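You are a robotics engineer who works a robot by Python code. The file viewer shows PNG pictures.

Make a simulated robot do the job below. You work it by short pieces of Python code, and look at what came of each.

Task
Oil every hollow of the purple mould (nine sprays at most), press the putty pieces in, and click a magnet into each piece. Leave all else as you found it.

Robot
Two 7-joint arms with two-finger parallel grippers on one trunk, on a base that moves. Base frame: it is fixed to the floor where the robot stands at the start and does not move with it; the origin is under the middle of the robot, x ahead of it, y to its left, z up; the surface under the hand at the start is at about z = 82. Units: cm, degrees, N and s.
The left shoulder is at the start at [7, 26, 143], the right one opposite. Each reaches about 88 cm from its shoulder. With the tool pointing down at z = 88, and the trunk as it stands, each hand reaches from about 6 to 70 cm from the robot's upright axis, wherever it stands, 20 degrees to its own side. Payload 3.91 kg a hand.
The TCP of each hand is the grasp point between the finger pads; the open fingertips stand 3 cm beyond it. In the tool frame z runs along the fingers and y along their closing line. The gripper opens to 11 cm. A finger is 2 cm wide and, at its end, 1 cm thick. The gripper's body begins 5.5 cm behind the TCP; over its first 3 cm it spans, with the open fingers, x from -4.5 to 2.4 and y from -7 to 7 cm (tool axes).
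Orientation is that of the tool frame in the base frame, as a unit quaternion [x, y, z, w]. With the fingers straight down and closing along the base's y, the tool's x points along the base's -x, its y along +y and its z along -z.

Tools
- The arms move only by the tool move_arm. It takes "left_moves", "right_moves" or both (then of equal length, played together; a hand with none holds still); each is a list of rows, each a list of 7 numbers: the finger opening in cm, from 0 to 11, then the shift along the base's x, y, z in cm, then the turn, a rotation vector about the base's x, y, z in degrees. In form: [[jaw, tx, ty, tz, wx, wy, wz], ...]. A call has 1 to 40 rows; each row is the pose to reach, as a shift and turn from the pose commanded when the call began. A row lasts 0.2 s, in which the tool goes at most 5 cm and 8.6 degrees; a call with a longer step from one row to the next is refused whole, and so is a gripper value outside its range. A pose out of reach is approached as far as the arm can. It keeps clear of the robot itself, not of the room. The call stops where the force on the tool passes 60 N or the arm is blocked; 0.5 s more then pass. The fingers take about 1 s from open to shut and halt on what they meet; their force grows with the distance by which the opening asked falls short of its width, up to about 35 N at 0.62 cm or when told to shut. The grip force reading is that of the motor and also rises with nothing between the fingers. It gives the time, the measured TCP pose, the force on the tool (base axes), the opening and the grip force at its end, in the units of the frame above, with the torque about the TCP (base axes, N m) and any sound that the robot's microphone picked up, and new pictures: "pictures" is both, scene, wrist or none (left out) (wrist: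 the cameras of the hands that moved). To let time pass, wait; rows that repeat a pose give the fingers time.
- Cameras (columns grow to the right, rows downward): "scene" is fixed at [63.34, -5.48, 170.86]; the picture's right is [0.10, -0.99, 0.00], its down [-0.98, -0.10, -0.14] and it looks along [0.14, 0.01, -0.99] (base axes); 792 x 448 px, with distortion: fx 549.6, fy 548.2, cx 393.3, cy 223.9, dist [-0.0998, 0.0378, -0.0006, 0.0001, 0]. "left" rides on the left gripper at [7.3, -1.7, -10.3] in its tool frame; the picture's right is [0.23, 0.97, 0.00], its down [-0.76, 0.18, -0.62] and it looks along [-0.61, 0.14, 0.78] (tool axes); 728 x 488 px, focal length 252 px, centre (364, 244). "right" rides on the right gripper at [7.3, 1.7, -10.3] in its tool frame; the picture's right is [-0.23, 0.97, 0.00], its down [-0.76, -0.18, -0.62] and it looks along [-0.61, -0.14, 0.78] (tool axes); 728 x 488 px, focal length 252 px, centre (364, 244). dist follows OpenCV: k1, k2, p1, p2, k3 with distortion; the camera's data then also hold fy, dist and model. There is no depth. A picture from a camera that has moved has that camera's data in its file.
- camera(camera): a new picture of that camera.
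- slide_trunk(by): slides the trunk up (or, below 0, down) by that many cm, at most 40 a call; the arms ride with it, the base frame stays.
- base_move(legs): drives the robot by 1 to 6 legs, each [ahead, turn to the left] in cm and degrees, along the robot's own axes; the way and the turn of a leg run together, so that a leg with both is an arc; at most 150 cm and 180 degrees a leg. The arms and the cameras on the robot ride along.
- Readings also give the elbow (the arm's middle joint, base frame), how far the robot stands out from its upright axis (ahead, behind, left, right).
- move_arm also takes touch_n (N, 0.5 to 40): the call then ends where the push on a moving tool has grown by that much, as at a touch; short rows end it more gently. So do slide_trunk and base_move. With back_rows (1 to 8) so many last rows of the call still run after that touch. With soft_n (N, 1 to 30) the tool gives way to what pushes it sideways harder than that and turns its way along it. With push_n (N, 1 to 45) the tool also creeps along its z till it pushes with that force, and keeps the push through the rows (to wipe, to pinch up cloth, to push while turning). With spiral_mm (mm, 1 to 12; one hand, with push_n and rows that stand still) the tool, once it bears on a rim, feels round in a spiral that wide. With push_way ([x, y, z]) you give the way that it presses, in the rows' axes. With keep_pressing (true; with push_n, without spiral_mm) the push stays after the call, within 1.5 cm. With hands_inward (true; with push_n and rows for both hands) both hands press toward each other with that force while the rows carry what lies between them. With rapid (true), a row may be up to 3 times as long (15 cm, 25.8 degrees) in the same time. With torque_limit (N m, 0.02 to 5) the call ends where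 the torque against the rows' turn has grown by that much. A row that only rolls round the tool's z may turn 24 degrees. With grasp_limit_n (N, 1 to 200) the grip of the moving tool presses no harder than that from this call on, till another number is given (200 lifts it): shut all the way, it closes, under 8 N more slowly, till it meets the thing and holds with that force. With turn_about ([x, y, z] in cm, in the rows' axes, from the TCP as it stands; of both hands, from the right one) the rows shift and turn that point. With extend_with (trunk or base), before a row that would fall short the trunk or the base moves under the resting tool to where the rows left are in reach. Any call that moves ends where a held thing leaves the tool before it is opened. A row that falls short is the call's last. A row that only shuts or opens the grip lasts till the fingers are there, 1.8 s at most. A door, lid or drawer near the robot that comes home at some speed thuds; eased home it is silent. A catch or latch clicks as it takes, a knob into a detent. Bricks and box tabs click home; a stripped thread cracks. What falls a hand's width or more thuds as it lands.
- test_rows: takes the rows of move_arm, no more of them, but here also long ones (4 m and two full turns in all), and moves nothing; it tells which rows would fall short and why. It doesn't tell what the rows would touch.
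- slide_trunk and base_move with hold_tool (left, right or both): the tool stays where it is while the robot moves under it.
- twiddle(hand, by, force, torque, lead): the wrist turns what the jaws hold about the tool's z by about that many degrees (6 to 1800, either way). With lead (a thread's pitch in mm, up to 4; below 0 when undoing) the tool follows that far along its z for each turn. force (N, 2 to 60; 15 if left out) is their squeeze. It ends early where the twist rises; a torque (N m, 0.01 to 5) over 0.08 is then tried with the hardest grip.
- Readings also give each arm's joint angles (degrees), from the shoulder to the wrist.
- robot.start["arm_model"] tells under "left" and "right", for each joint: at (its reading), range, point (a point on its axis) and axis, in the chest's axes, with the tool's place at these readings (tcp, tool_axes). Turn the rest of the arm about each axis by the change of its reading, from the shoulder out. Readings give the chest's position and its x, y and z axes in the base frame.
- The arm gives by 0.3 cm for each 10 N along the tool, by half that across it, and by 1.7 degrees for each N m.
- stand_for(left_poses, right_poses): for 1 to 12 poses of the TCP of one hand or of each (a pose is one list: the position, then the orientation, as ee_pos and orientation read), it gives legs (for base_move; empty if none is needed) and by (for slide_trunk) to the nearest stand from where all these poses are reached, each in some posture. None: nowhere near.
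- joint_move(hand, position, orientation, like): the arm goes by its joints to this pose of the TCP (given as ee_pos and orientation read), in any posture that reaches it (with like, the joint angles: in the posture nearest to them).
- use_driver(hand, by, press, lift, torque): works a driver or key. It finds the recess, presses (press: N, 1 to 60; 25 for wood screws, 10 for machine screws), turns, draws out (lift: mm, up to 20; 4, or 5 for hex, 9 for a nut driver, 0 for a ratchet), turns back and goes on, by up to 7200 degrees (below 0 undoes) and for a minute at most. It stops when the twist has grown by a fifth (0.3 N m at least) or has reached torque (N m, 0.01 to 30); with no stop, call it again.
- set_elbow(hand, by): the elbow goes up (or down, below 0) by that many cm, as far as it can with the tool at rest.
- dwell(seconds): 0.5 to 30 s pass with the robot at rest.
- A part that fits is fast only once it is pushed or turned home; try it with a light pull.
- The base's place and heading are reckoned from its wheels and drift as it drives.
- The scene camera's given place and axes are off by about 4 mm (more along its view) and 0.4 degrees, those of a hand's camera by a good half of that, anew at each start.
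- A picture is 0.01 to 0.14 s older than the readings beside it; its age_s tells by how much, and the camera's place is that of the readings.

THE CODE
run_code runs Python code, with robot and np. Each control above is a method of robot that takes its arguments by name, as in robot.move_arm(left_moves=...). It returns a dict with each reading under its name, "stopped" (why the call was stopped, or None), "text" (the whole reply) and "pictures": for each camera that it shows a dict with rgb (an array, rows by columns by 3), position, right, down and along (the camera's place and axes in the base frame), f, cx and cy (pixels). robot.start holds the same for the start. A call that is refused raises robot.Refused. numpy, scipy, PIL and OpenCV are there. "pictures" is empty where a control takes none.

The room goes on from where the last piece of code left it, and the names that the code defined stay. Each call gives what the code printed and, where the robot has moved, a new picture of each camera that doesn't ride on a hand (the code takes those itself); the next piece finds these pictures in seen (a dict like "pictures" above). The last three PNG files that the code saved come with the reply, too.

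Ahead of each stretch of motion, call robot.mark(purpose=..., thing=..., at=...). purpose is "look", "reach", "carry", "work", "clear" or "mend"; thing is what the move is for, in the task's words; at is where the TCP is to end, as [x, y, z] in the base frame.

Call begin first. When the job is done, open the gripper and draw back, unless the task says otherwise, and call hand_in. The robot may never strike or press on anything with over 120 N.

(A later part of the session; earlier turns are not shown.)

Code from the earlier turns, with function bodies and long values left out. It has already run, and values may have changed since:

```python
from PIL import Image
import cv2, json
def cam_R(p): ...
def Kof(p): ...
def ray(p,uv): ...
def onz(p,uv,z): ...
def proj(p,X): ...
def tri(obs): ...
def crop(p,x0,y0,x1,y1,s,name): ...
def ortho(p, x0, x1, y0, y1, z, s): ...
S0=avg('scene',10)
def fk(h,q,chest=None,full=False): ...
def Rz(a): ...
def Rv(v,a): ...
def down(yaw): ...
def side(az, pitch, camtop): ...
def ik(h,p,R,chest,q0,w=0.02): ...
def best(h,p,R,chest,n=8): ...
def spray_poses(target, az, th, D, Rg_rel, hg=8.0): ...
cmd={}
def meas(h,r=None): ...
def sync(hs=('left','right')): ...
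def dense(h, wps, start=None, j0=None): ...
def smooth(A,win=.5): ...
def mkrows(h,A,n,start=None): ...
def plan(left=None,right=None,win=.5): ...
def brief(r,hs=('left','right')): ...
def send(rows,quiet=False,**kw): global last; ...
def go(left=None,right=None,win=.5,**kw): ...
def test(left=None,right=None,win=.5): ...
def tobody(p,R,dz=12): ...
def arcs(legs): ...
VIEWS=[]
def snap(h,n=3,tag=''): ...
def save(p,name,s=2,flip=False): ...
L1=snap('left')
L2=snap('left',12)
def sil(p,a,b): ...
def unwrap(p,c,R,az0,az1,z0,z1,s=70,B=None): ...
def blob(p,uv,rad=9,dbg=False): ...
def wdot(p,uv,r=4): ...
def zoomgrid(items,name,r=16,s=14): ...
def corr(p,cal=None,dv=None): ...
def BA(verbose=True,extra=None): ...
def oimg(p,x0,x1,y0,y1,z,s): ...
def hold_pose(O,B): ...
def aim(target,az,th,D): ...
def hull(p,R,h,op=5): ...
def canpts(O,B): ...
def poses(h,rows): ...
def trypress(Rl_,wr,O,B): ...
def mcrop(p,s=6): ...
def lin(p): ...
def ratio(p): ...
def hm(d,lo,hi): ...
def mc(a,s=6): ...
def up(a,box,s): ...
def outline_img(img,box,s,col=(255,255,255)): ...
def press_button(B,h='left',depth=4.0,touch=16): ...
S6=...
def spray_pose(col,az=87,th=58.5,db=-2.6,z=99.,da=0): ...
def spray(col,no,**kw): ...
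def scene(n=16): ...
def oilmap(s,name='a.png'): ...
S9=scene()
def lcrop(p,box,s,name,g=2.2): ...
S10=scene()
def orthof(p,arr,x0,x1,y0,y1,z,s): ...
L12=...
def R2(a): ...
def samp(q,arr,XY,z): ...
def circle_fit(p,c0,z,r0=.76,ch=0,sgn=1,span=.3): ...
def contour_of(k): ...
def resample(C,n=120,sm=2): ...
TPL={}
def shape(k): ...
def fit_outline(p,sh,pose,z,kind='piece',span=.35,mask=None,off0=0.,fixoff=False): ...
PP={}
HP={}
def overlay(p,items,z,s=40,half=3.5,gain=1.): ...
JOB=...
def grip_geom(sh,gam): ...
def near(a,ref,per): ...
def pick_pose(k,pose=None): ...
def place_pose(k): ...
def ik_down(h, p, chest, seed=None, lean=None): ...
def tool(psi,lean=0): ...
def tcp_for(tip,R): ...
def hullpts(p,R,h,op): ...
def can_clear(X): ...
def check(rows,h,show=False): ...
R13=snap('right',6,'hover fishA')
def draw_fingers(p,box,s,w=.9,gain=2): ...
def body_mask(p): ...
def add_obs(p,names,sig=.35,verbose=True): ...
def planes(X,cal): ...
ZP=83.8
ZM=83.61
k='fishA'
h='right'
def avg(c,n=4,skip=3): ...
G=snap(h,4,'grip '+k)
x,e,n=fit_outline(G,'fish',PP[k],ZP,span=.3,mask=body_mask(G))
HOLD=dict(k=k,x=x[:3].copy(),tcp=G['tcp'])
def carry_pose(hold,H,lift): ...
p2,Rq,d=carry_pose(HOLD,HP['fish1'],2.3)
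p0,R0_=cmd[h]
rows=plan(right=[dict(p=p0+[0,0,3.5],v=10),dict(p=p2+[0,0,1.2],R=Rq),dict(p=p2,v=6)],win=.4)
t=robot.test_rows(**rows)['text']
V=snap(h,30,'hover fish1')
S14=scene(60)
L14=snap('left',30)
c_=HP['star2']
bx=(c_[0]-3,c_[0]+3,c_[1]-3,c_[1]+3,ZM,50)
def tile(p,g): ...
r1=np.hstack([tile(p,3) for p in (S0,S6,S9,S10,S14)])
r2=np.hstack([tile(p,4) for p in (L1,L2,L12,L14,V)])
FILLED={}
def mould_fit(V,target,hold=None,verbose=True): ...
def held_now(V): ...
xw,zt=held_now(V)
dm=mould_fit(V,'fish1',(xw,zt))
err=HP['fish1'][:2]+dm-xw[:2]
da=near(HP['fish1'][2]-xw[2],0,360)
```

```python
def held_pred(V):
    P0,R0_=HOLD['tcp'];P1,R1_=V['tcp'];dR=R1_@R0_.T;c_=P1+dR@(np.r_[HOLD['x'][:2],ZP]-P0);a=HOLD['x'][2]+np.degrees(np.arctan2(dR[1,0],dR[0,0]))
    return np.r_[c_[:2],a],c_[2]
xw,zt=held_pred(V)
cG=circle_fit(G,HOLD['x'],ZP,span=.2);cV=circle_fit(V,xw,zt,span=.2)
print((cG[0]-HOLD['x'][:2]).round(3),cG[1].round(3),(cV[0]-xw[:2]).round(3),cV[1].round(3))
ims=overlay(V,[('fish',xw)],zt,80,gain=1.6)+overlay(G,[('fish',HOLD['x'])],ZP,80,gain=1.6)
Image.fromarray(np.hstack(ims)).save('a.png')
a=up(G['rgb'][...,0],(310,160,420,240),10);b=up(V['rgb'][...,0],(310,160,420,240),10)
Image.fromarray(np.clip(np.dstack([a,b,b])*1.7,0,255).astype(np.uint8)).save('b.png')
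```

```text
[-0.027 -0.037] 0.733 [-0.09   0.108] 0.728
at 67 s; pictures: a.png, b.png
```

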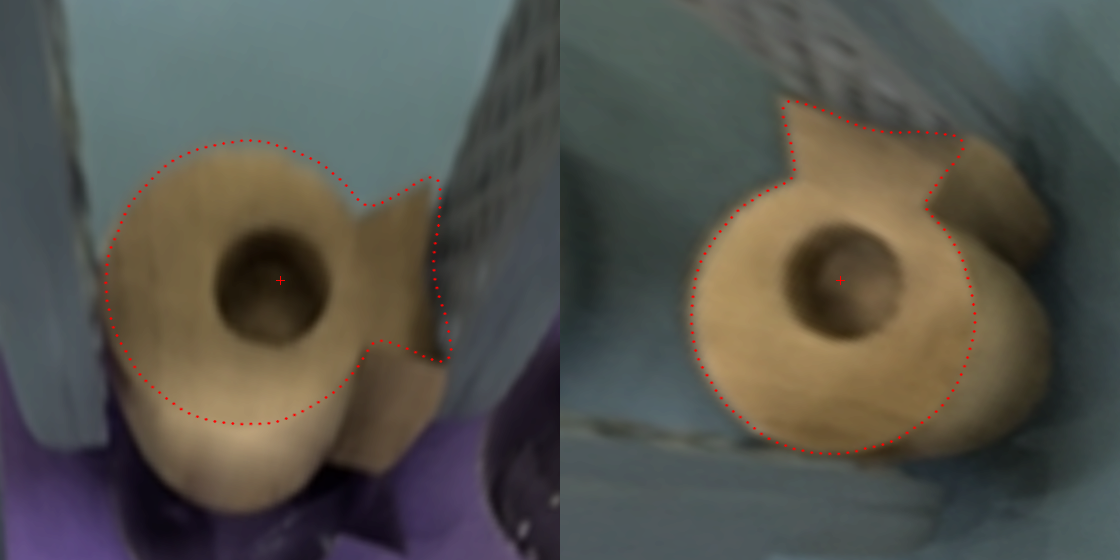

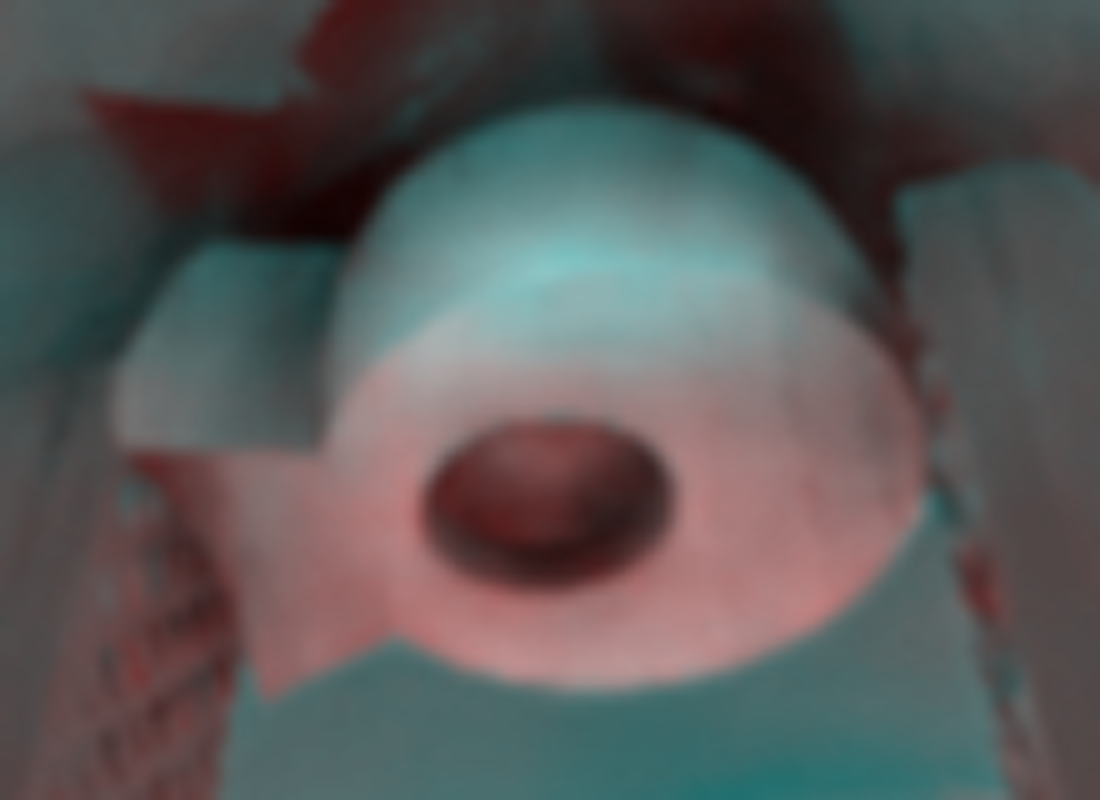

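```python
r=robot.camera(camera='right');print(r.keys());print(r['text'])
for v in VIEWS[-14:]:
    P_,R_=v['tcp'];print(v['hand'],v['tag'],(R_.T@(v['position']-P_)).round(3),(R_.T@v['along']).round(4))
print(r['pictures']['right']['position'],V['position'])
```

```text
dict_keys(['stopped', 'text', 'taken', 'pictures'])
taken
left post5 [  7.274  -1.692 -10.209] [-0.6069  0.1404  0.7823]
right post5 [  7.341   1.749 -10.443] [-0.6069 -0.1413  0.7821]
left post6 [  7.125  -1.709 -10.451] [-0.6069  0.1427  0.7818]
right post6 [  7.285   1.572 -10.34 ] [-0.6073 -0.1392  0.7821]
left home [  7.335  -1.57  -10.133] [-0.6092  0.14    0.7806]
right home [  7.378   1.754 -10.278] [-0.606  -0.1413  0.7827]
right hover fishA [  7.288   1.739 -10.328] [-0.6044 -0.1395  0.7843]
left  [  7.308  -1.574 -10.137] [-0.6083  0.1402  0.7812]
right grip fishA [  7.383   1.7   -10.245] [-0.6074 -0.1414  0.7817]
right grip fishA [  7.383   1.7   -10.245] [-0.6074 -0.1414  0.7817]
right hover fish1 [  7.386   1.774 -10.266] [-0.6049 -0.1398  0.7839]
left  [  7.309  -1.56  -10.139] [-0.6083  0.1391  0.7815]
right hover fish1 [  7.386   1.774 -10.266] [-0.6049 -0.1398  0.7839]
left  [  7.309  -1.56  -10.139] [-0.6083  0.1391  0.7815]
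[75.89  7.87 95.8 ] [75.89  7.87 95.8 ]
at 67 s; pictures: none, as the robot has not moved
```

```python
HOLD['G']=G
def held_pred(V):
    a,b=corr(HOLD['G']),corr(V);dR=cam_R(b).T@cam_R(a);c_=b['position']+dR@(np.r_[HOLD['x'][:2],ZP]-a['position'])
    return np.r_[c_[:2],HOLD['x'][2]+np.degrees(np.arctan2(dR[1,0],dR[0,0]))],c_[2]
xw,zt=held_pred(V);cV=circle_fit(V,xw,zt,span=.2);print('slip',(cV[0]-xw[:2]-(cG[0]-HOLD['x'][:2])).round(3),zt)
err=HP['fish1'][:2]+dm-xw[:2];da=near(HP['fish1'][2]-xw[2],0,360);print('correction',err,da)
# lowest finger corner
P_,R_=meas(h);low=(P_+np.array([[1,0,3],[-1,0,3]])@R_.T)[:,2].min();drop=low-(ZM+.2);print('drop',drop,'piece bottom then',zt-1.76-drop)
rows={h+'_moves':[[0,float(err[0]),float(err[1]),-float(d),0,0,0] for d in (.3,.7,1.05,drop)]}
r=send(rows,touch_n=4)
V2=snap(h,4,'low fish1');save(V2,'r.png')
```

```text
slip [0.005 0.048] 86.15477304892906
correction [-0.26280734 -0.03860297] -0.27859732718091834
drop 1.3877903384791352 piece bottom then 83.00698271044992
right pos [85.86, 6.87, 87.02] F [0.6, -0.9, 1.3] open 4.18 grip 10.1 q [67.6, 2.0, -94.4, 83.8, -76.1, -38.9, 160.1] elb [75.82, -16.99, 116.09]
stopped: None | time: 68.5 | right joints allow a turn about the tool's z of: [10.0, -360.0]
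at 68 s; pictures: scene, r.png
```

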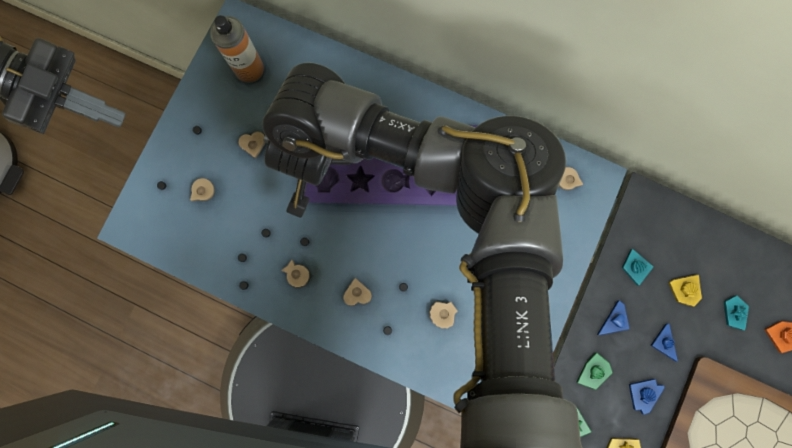

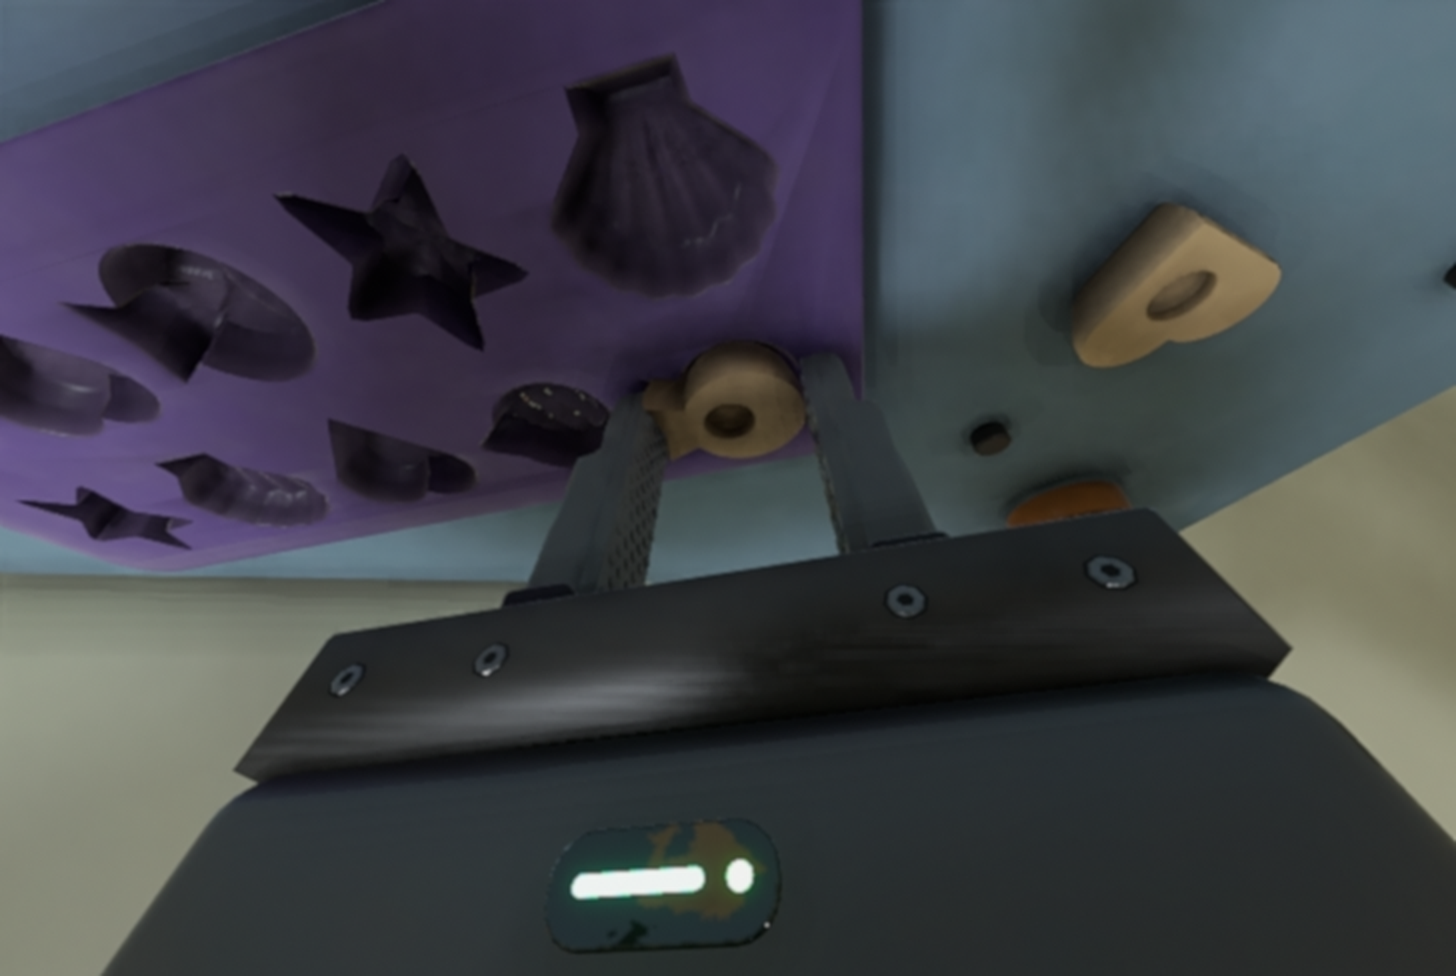

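```python
sync([h])
r=send({h+'_moves':[[4.9,0,0,0,0,0,0]]})
c_=HP['fish1'][:2]+dm
Rpr=tool(20,0);ph=tcp_for(np.r_[c_,86.2],Rpr)
rows=plan(right=[dict(p=cmd[h][0]+[0,0,1.6],v=8),dict(p=ph,R=Rpr,j=0,t=.8)],win=.3)
t=robot.test_rows(**rows)['text'];print(t)
robot.mark(purpose='work',thing='putty fish, press it in',at=list(map(float,ph-[0,0,2.4])))
r=send(rows)
V3=snap(h,4,'loose fish1');save(V3,'r.png')
def piece_height(V,sh,H,zs=np.arange(83.4,84.9,.05),dm=(0,0)):
    out=[]
    for z in zs:
        x,e,n=fit_outline(V,sh,np.r_[H[:2]+dm,H[2]],z,span=.25,mask=body_mask(V));out.append((z,*(x[:2]-H[:2]-dm),x[2]-H[2],x[3],e,n))
    return np.array(out)
dm3=mould_fit(V3,'conch1');print(dm3)
print(piece_height(V3,'fish',HP['fish1'],np.arange(83.6,84.7,.15),dm3).round(3))
```

```text
right pos [85.87, 6.88, 86.99] F [-1.1, 1.0, -0.2] open 4.92 grip 0.1 q [67.6, 2.0, -94.4, 83.7, -76.0, -38.9, 160.0] elb [75.82, -16.99, 116.09]
stopped: None | time: 69.0 | right joints allow a turn about the tool's z of: [10.0, -360.0]
every row is in reach
right pos [86.83, 6.61, 89.22] F [-0.2, 0.6, -0.2] open 3.48 grip 0.1 q [77.8, -2.9, -103.0, 69.7, -74.1, -6.9, 139.3] elb [77.82, -14.12, 122.53]
stopped: None | time: 71.0 | right joints allow a turn about the tool's z of: [30.0, -330.0]
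   fish1 [ 0.09 -0.08  2.41] 0.031 60 
   conch1 [-0.17 -0.07 -1.23] 0.017 120 
   heart1 [-0.2  -0.05 -0.1 ] 0.012 120 
   shell1 [-0.18 -0.04 -0.26] 0.019 120 
   shell2 [-0.19 -0.05  0.44] 0.012 120 
   star2 [-0.19 -0.06  0.26] 0.02 118 
   fish2 [-0.17 -0.03  0.64] 0.01 117 
[-0.15870439 -0.05676808]
[[83.6    0.15   0.027  2.335  0.072  0.01  95.   ]
 [83.75   0.078  0.019  2.294  0.057  0.01  95.   ]
 [83.9    0.007  0.01   2.235  0.041  0.01  95.   ]
 [84.05  -0.064  0.003  2.188  0.027  0.01  94.   ]
 [84.2   -0.137 -0.008  1.992  0.01   0.01  94.   ]
 [84.35  -0.212 -0.021  1.654 -0.007  0.011 94.   ]
 [84.5   -0.286 -0.036  1.193 -0.026  0.01  93.   ]
 [84.65  -0.359 -0.048  0.899 -0.044  0.01  92.   ]]
at 72 s; pictures: scene, r.png
```

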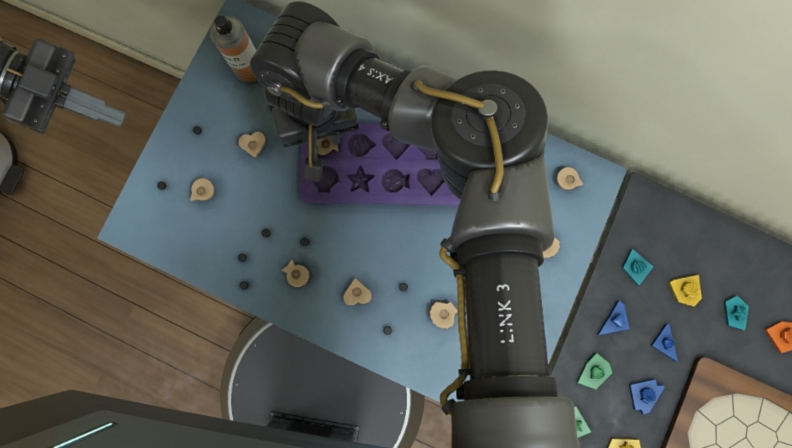

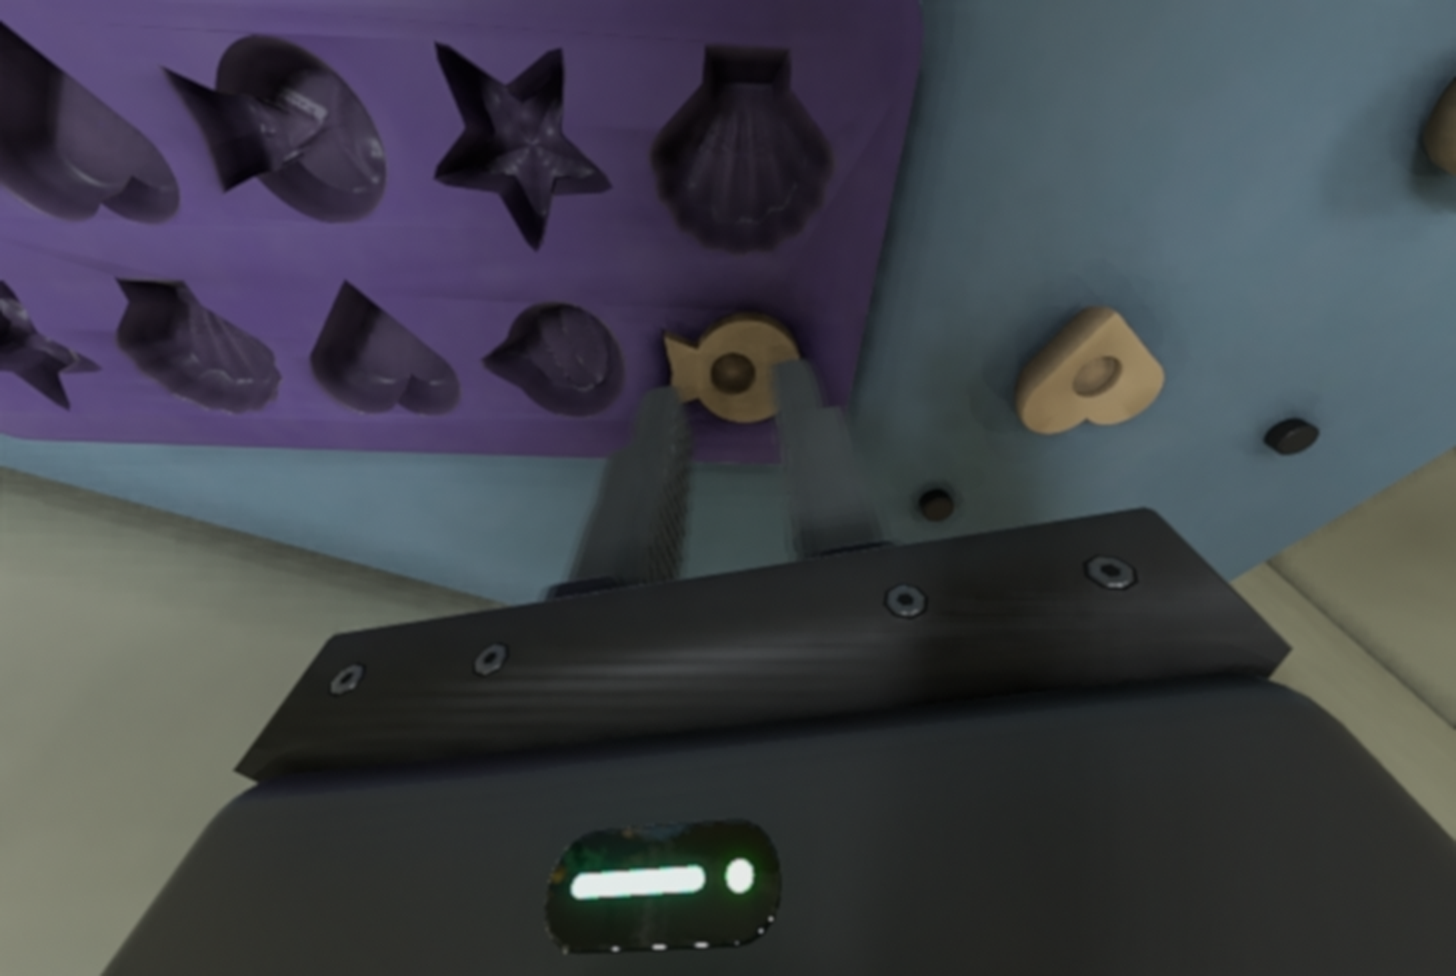

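```python
sync([h])
def st(r,h): 
    hd=[l for l in r['text'].split('\n') if 'heard' in l or 'mean' in l]
    print('   tip z %.2f'%(r[h+'_ee_pos'][2]-3),'xy',r[h+'_ee_pos'][:2],'F',r[h+'_wrist_force'],'open',r[h+'_opening'],'t',r['time'],(r['stopped'] or '')[:40],hd)
r=send({h+'_moves':[[0,0,0,-d,0,0,0] for d in (.6,1.2,1.5)]},grasp_limit_n=200,quiet=True);st(r,h)
r=send({h+'_moves':[[0,0,0,-d,0,0,0] for d in np.arange(.2,1.5,.2)]},touch_n=3,quiet=True);st(r,h)
for i in range(3):
    r=send({h+'_moves':[[0,0,0,-.15,0,0,0],[0,0,0,-.3,0,0,0],[0,0,0,-.3,0,0,0]]},quiet=True);st(r,h)
    if 'heard' in r['text'] or abs(r[h+'_wrist_force'][2])>24: break
print(r['text'])
V4=snap(h,3,'press fish1');save(V4,'r.png')
```

```text
tip z 84.70 xy [86.83, 6.59] F [-0.5, 0.1, -0.8] open 0.0 t 73.7  []
   tip z 84.00 xy [86.92, 6.54] F [-0.7, 0.5, 0.9] open 0.0 t 75.1 stopped in row 4 (right hand): the force []
   tip z 83.99 xy [86.91, 6.54] F [-0.5, -0.4, 5.5] open 0.0 t 75.8  []
   tip z 83.99 xy [86.9, 6.55] F [-1.0, -3.0, 14.1] open 0.0 t 76.5  []
   tip z 83.99 xy [86.9, 6.55] F [1.5, -1.6, 21.6] open 0.0 t 77.2  []
time: 77.2
left_ee_pos: [83.77, 35.29, 101.31]
left_orientation: [0.677, 0.54, -0.391, 0.313]
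left_wrist_force: [0.5, -0.8, -0.6]
left_moment: [-0.02, 0.02, -0.01]
left_opening: 0.0
left_gripper_force: 24.2
left_joint angles: [55.0, 58.1, -62.5, 91.1, -65.7, 39.0, 23.7]
left_elbow: [65.33, 64.84, 119.83]
right_ee_pos: [86.9, 6.55, 86.99]
right_orientation: [-0.172, 0.985, 0.0, 0.001]
right_wrist_force: [1.5, -1.6, 21.6]
right_moment: [-0.11, 0.07, 0.02]
right_opening: 0.0
right_gripper_force: 27.6
right_joint angles: [75.7, -4.0, -104.1, 65.9, -72.3, -7.8, 136.8]
right_elbow: [77.52, -13.39, 121.11]
right joints allow a turn about the tool's z of: [40.0, -330.0]
trunk travel left (down, up): [-82.1, 11.9]
robot x, y, heading: [35.6, 10.23, -3.6]
stands out: [58.0, 28.4, 64.4, 32.3]
chest position: [35.29, 10.15, 131.05]
chest axes: [[0.9978, -0.0663, 0.0016], [0.0663, 0.9978, 0.0], [-0.0016, 0.0001, 1.0]]
at 77 s; pictures: scene, r.png
```

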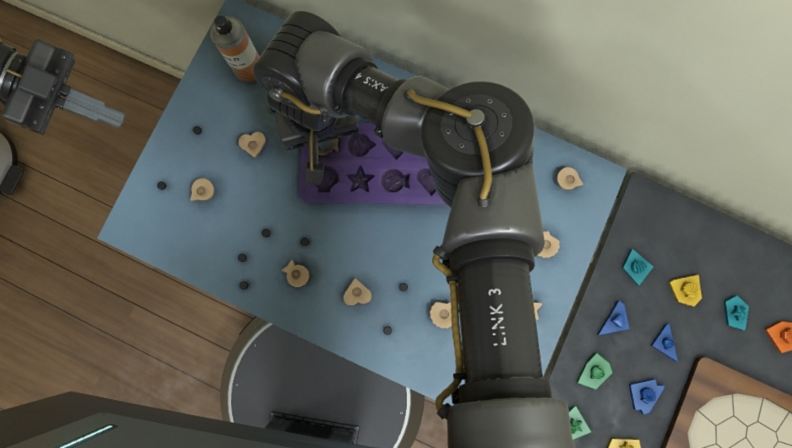

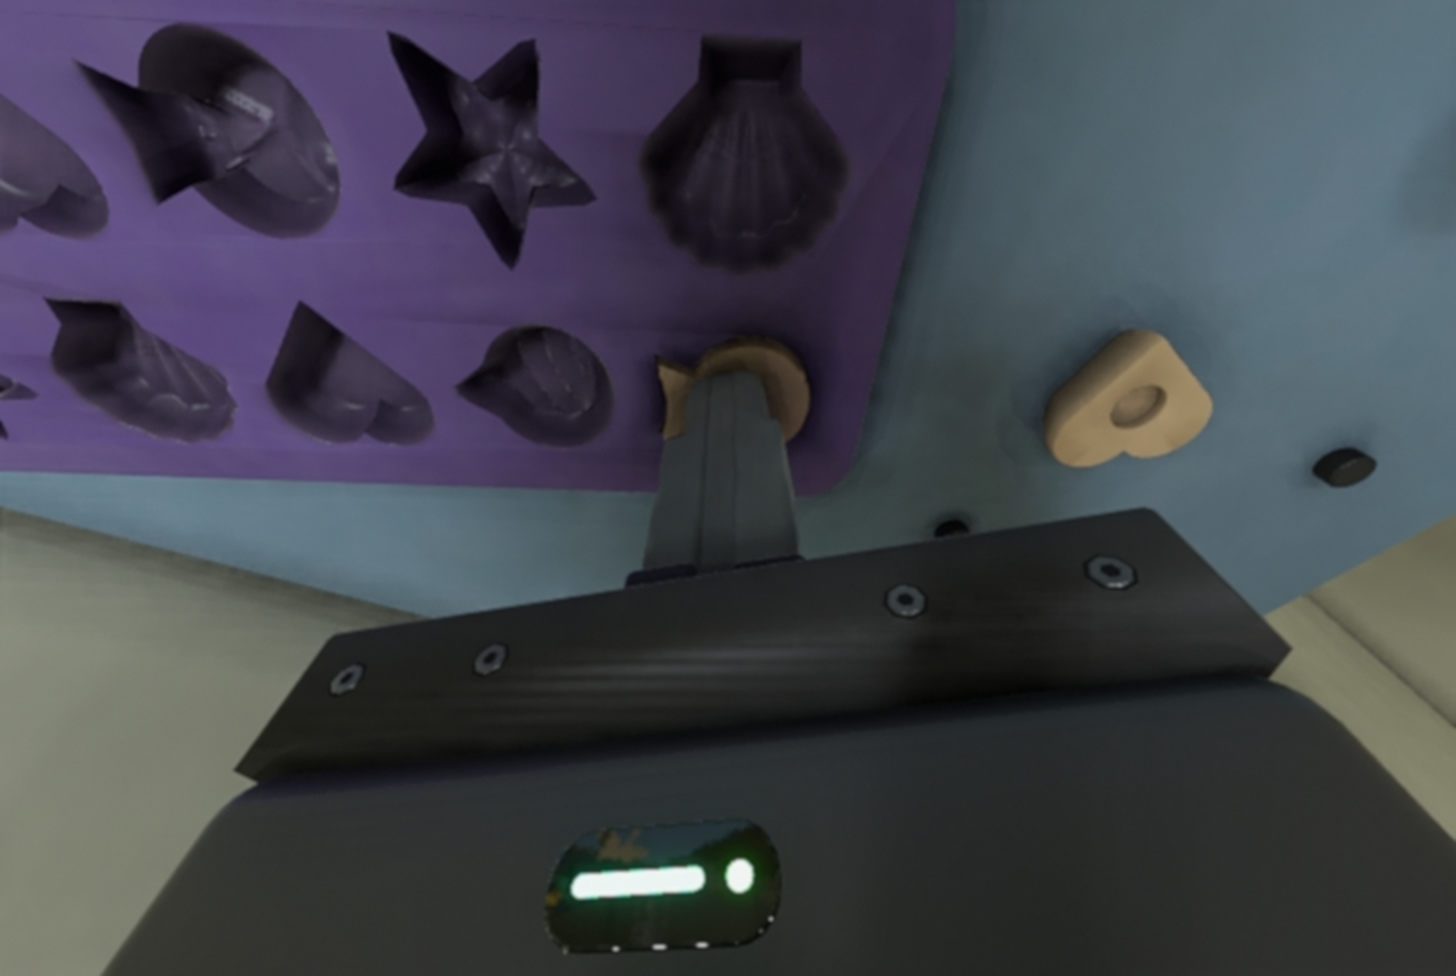

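```python
for i in range(2):
    r=send({h+'_moves':[[0,0,0,-.13,0,0,0],[0,0,0,-.26,0,0,0],[0,0,0,-.26,0,0,0]]},quiet=True);st(r,h)
    if 'heard' in r['text'] or r[h+'_ee_pos'][2]<86.9: break
last=robot.dwell(seconds=1.5);st(last,h)
V5=snap(h,3,'press fish1')
a=up(V4['rgb'],(310,150,420,240),7);b=up(V5['rgb'],(310,150,420,240),7)
Image.fromarray(np.clip(np.hstack([a,b])*1.8,0,255).astype(np.uint8)).save('b.png')
```

```text
tip z 83.99 xy [86.9, 6.55] F [1.0, -2.6, 26.7] open 0.0 t 77.9  []
   tip z 83.99 xy [86.9, 6.55] F [0.3, -4.1, 30.7] open 0.0 t 78.6  []
   tip z 83.99 xy [86.9, 6.55] F [1.0, -3.3, 29.6] open 0.0 t 80.1  ['left_mean force: [0.0, -0.24, 0.1]', 'right_mean force: [0.53, -3.45, 30.36]']
at 80 s; pictures: scene, b.png
```

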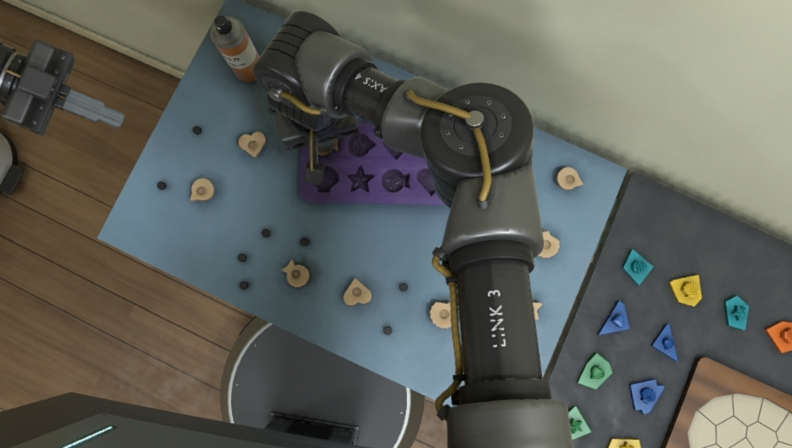

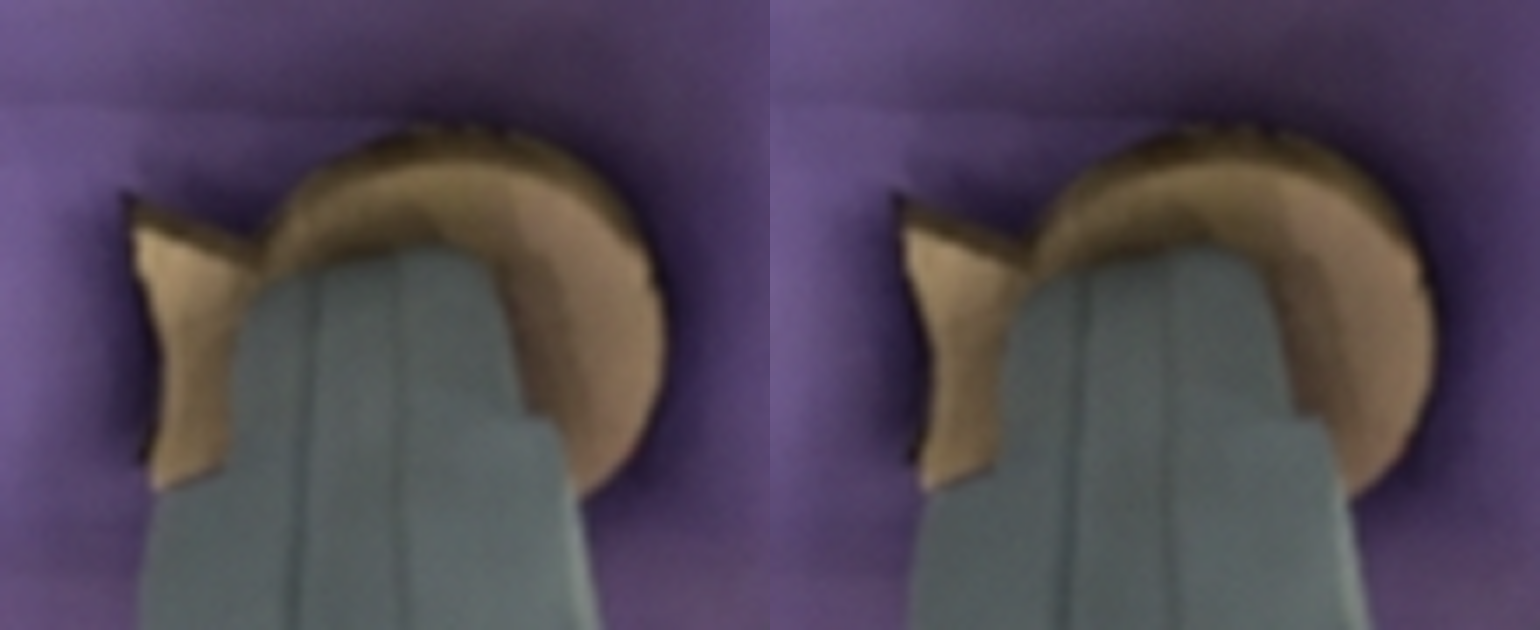

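```python
robot.mark(purpose='clear',thing='putty fish',at=list(map(float,ph)))
dz=89.22-(cmd[h][0][2]);print(dz)
rows={h+'_moves':[[0,0,0,dz*.35,0,0,0],[2,0,0,dz*.7,0,0,0],[5.3,0,0,dz,0,0,0]]}
r=send(rows);sync([h])
V6=snap(h,8,'pressed fish1');save(V6,'r.png')
FILLED['fish1']='fishA'
dm3=mould_fit(V3,'conch1',verbose=False);dm6=mould_fit(V6,'conch1',verbose=False);print(dm3,dm6)
print(piece_height(V6,'fish',HP['fish1'],np.arange(83.6,84.5,.15),dm6).round(3))
ims=[np.hstack([np.clip(up(v['rgb'],(325,145,415,220),8)*1.8,0,255).astype(np.uint8) for v in (V3,V6)])]
Image.fromarray(np.vstack(ims)).save('b.png')
```

```text
3.6400000000000006
right pos [86.67, 6.62, 89.47] F [0.6, -0.8, -0.9] open 5.35 grip 0.2 q [78.5, -3.0, -103.8, 70.7, -73.9, -6.5, 140.6] elb [77.6, -13.87, 122.95]
stopped: None | time: 81.2 | right joints allow a turn about the tool's z of: [30.0, -340.0]
[-0.18070901 -0.05456223] [ 0.01233071 -0.1766132 ]
[[ 83.6     0.202   0.121   1.74    0.097   0.01  120.   ]
 [ 83.75    0.131   0.109   1.931   0.08    0.009 120.   ]
 [ 83.9     0.061   0.098   2.086   0.062   0.01  120.   ]
 [ 84.05   -0.011   0.089   2.157   0.046   0.009 120.   ]
 [ 84.2    -0.083   0.078   2.155   0.03    0.01  120.   ]
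 [ 84.35   -0.155   0.068   2.121   0.013   0.01  120.   ]
 [ 84.5    -0.228   0.057   2.046  -0.004   0.01  120.   ]]
at 81 s; pictures: scene, r.png, b.png
```

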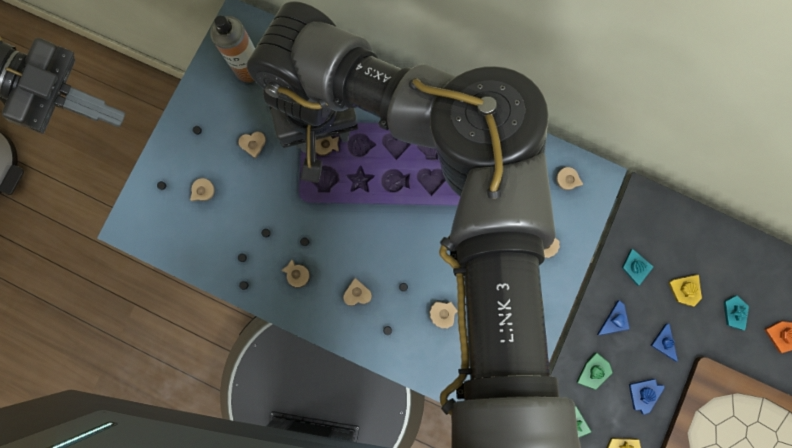

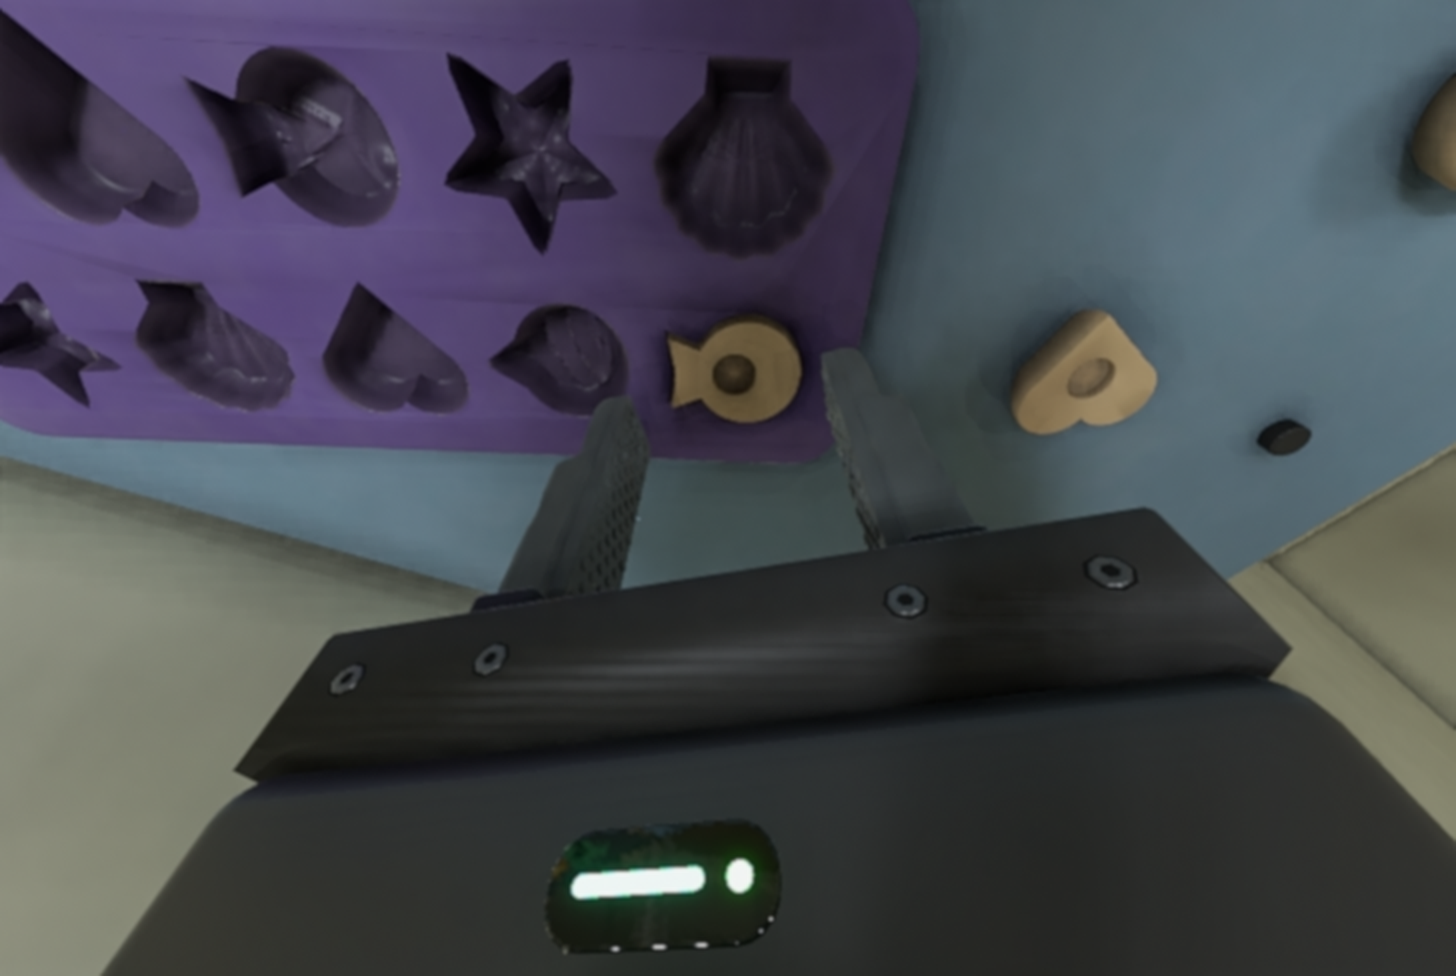

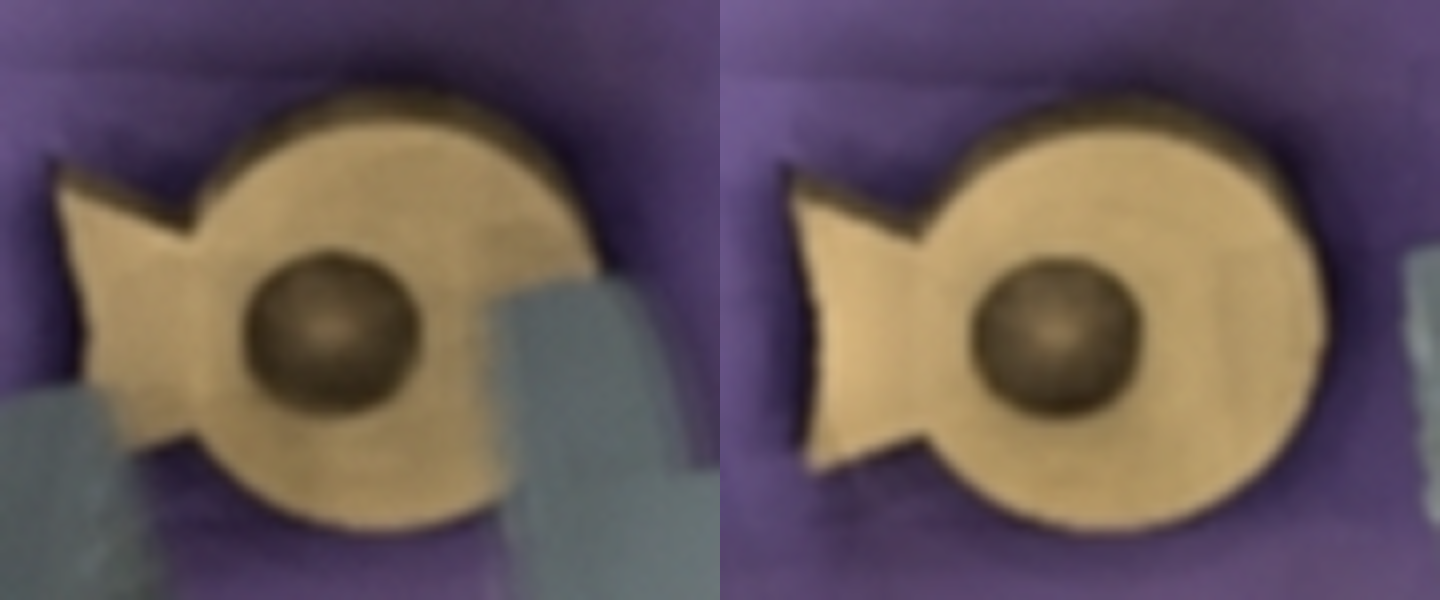

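```python
x=fit_outline(V6,'fish',np.r_[HP['fish1'][:2]+dm6,HP['fish1'][2]],84.0,span=.25,mask=body_mask(V6))[0];print(x)
g,w=grip_geom('fish',0);gx=x[:2]+R2(x[2])@g;Rk=tool(x[2]+90,0)
pk=tcp_for(np.r_[gx,83.72],Rk)
robot.mark(purpose='work',thing='putty fish, check with a light pull',at=list(map(float,pk)))
r=go(right=[dict(p=pk+[0,0,.8],R=Rk,j=5.0,v=6),dict(p=pk,v=3)],win=.3)
r=send({h+'_moves':[[0,0,0,0,0,0,0]]},grasp_limit_n=10)
W0=snap(h,4,'pull0');Lw0=snap('left',4)
r=send({h+'_moves':[[0,0,0,d,0,0,0] for d in (.1,.2,.3,.4,.4,.4,.4)]},touch_n=3);print(r['text'])
W1=snap(h,4,'pull1');Lw1=snap('left',4)
a=up(W0['rgb'],(220,40,460,260),5);b=up(W1['rgb'],(220,40,460,260),5)
Image.fromarray(np.clip(np.dstack([a[...,0],b[...,0],b[...,0]])*2.2,0,255).astype(np.uint8)).save('a.png')
Image.fromarray(np.hstack([np.clip(up(v['rgb'],(390,80,470,140),9)*1.6,0,255).astype(np.uint8) for v in (Lw0,Lw1)])).save('b.png')
```

```text
[ 86.99129774   6.62527721 -84.08227284   0.05087954]
right pos [87.0, 6.78, 86.55] F [0.0, -1.1, 2.1] open 5.05 grip 0.1 q [74.5, -4.4, -102.9, 64.1, -73.0, -8.7, 149.2] elb [77.07, -12.8, 120.5]
stopped: None | time: 82.7 | right joints allow a turn about the tool's z of: [30.0, -350.0]
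right pos [87.01, 6.76, 86.55] F [-1.3, 0.1, 2.6] open 4.18 grip 9.2 q [74.5, -4.2, -102.8, 64.3, -72.8, -8.9, 149.2] elb [76.97, -13.1, 120.39]
stopped: None | time: 83.8 | right joints allow a turn about the tool's z of: [30.0, -350.0]
right pos [87.22, 6.71, 87.0] F [0.1, -0.6, 0.0] open 4.22 grip 9.1 q [74.8, -3.9, -102.4, 65.0, -73.3, -8.9, 149.5] elb [77.27, -13.37, 120.52]
stopped: None | time: 85.4 | right joints allow a turn about the tool's z of: [30.0, -350.0]
time: 85.4
left_ee_pos: [84.02, 35.32, 101.16]
left_orientation: [0.676, 0.541, -0.39, 0.313]
left_wrist_force: [-0.5, -1.0, -0.5]
left_mean force: [0.21, 0.07, 0.22]
left_moment: [0.02, -0.03, 0.01]
left_opening: 0.0
left_gripper_force: 24.0
left_joint angles: [55.0, 58.1, -62.5, 91.0, -65.7, 39.0, 23.6]
left_elbow: [65.35, 64.89, 119.57]
right_ee_pos: [87.22, 6.71, 87.0]
right_orientation: [-0.052, 0.999, 0.0, 0.0]
right_wrist_force: [0.1, -0.6, 0.0]
right_mean force: [0.06, -0.25, -0.26]
right_moment: [-0.02, 0.02, 0.01]
right_opening: 4.22
right_gripper_force: 9.1
right_joint angles: [74.8, -3.9, -102.4, 65.0, -73.3, -8.9, 149.5]
right_elbow: [77.27, -13.37, 120.52]
right joints allow a turn about the tool's z of: [30.0, -350.0]
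trunk travel left (down, up): [-82.1, 11.9]
robot x, y, heading: [35.59, 10.23, -3.6]
stands out: [58.5, 28.4, 64.4, 32.3]
chest position: [35.48, 10.05, 131.19]
chest axes: [[0.9978, -0.0663, -0.0002], [0.0663, 0.9978, -0.0003], [0.0002, 0.0002, 1.0]]
at 85 s; pictures: scene, a.png, b.png
```

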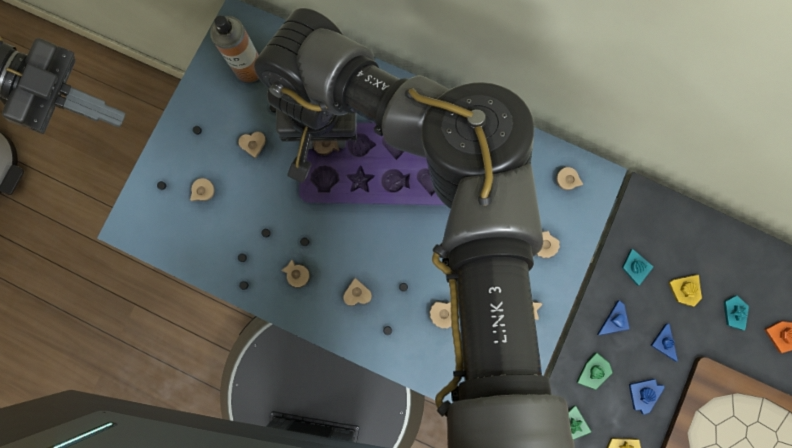

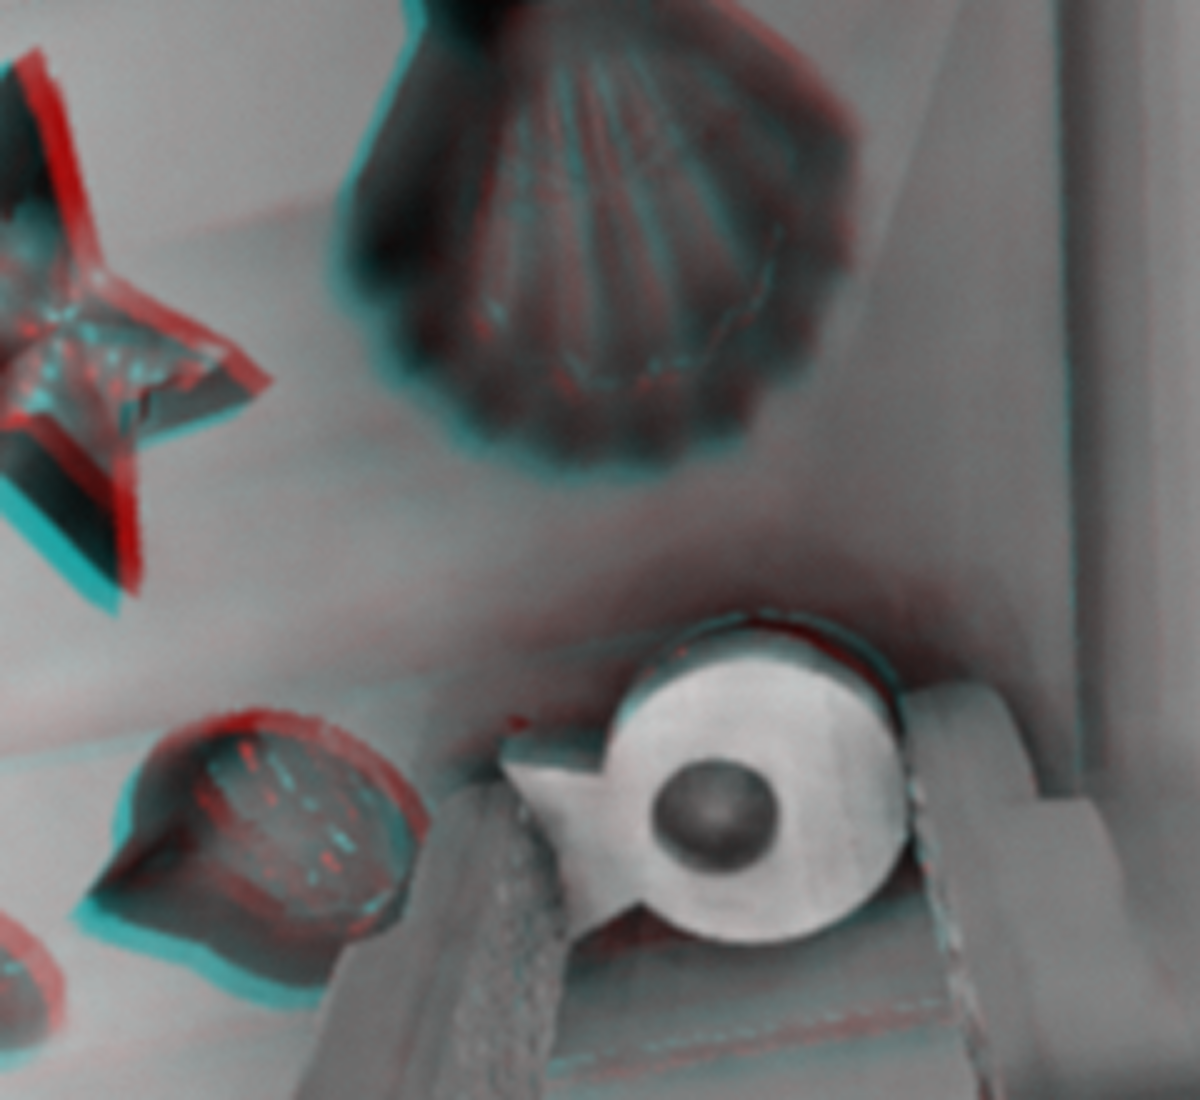

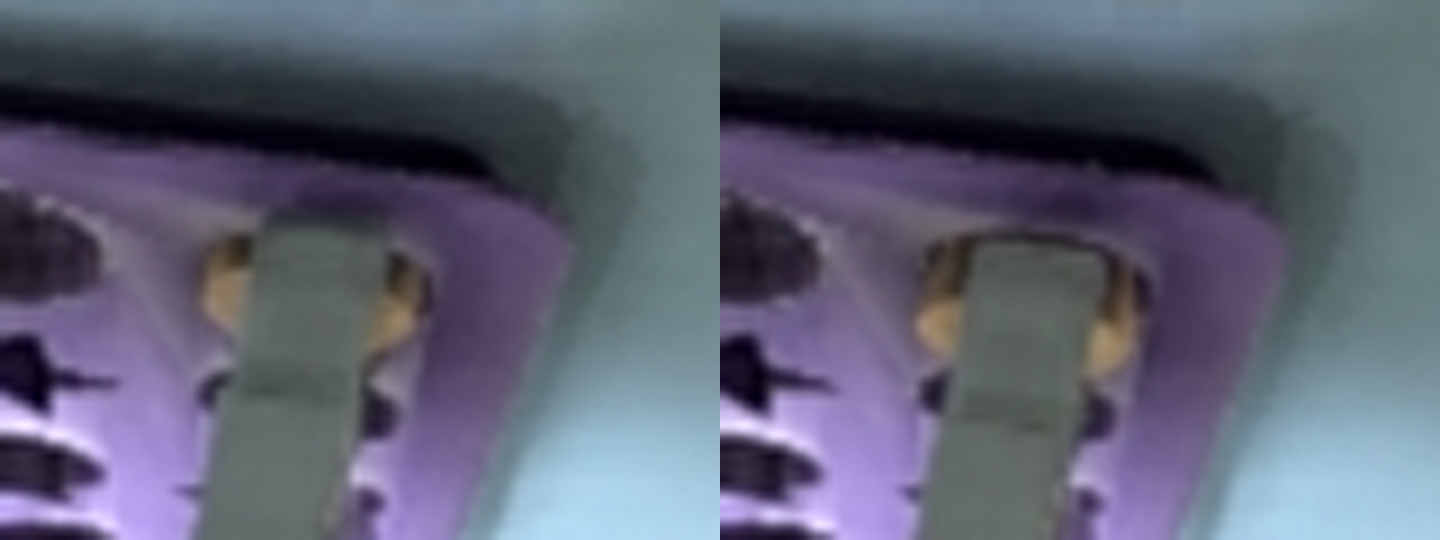

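```python
def hp_img(p,c_,z,half=1.3,s=30):
    a=orthof(p,p['rgb'].astype(float).mean(2),c_[0]-half,c_[0]+half,c_[1]-half,c_[1]+half,z,s)[:int(2*half*s),:int(2*half*s)]
    a=np.log(np.maximum(a,1));a=cv2.GaussianBlur(a,(0,0),1.5)-cv2.GaussianBlur(a,(0,0),6);return a/a.std()
for kk in ('shell2','star2'):
  for A_,B_ in ((V2,V4),(V,V3)):
    out=[]
    for z in np.arange(81.8,83.2,.1): out.append((hp_img(A_,HP[kk],z)*hp_img(B_,HP[kk],z)).mean())
    print(kk,np.round(out,2))
rows_=[]
for p in (V2,V4):
    c_=HP['shell2'];rows_.append(np.hstack([np.clip(oimg(p,c_[0]-3,c_[0]+3,c_[1]-3,c_[1]+3,z,55)[:330,:330]*4.,0,255).astype(np.uint8) for z in (82.1,82.3,82.5,83.61)]))
Image.fromarray(np.vstack(rows_)).save('a.png')
crop(R13,300,120,480,230,8,'b.png')
```

```text
shell2 [0.3  0.38 0.46 0.54 0.61 0.66 0.7  0.71 0.7  0.67 0.62 0.56 0.5  0.44 0.37]
shell2 [0.51 0.56 0.61 0.65 0.68 0.69 0.69 0.67 0.63 0.57 0.5  0.42 0.33 0.24 0.16]
star2 [0.05 0.09 0.14 0.2  0.26 0.31 0.35 0.37 0.37 0.36 0.34 0.33 0.32 0.32 0.31]
star2 [0.01 0.06 0.12 0.2  0.27 0.32 0.34 0.33 0.32 0.3  0.28 0.28 0.28 0.29 0.3 ]
at 85 s; pictures: a.png, b.png
```

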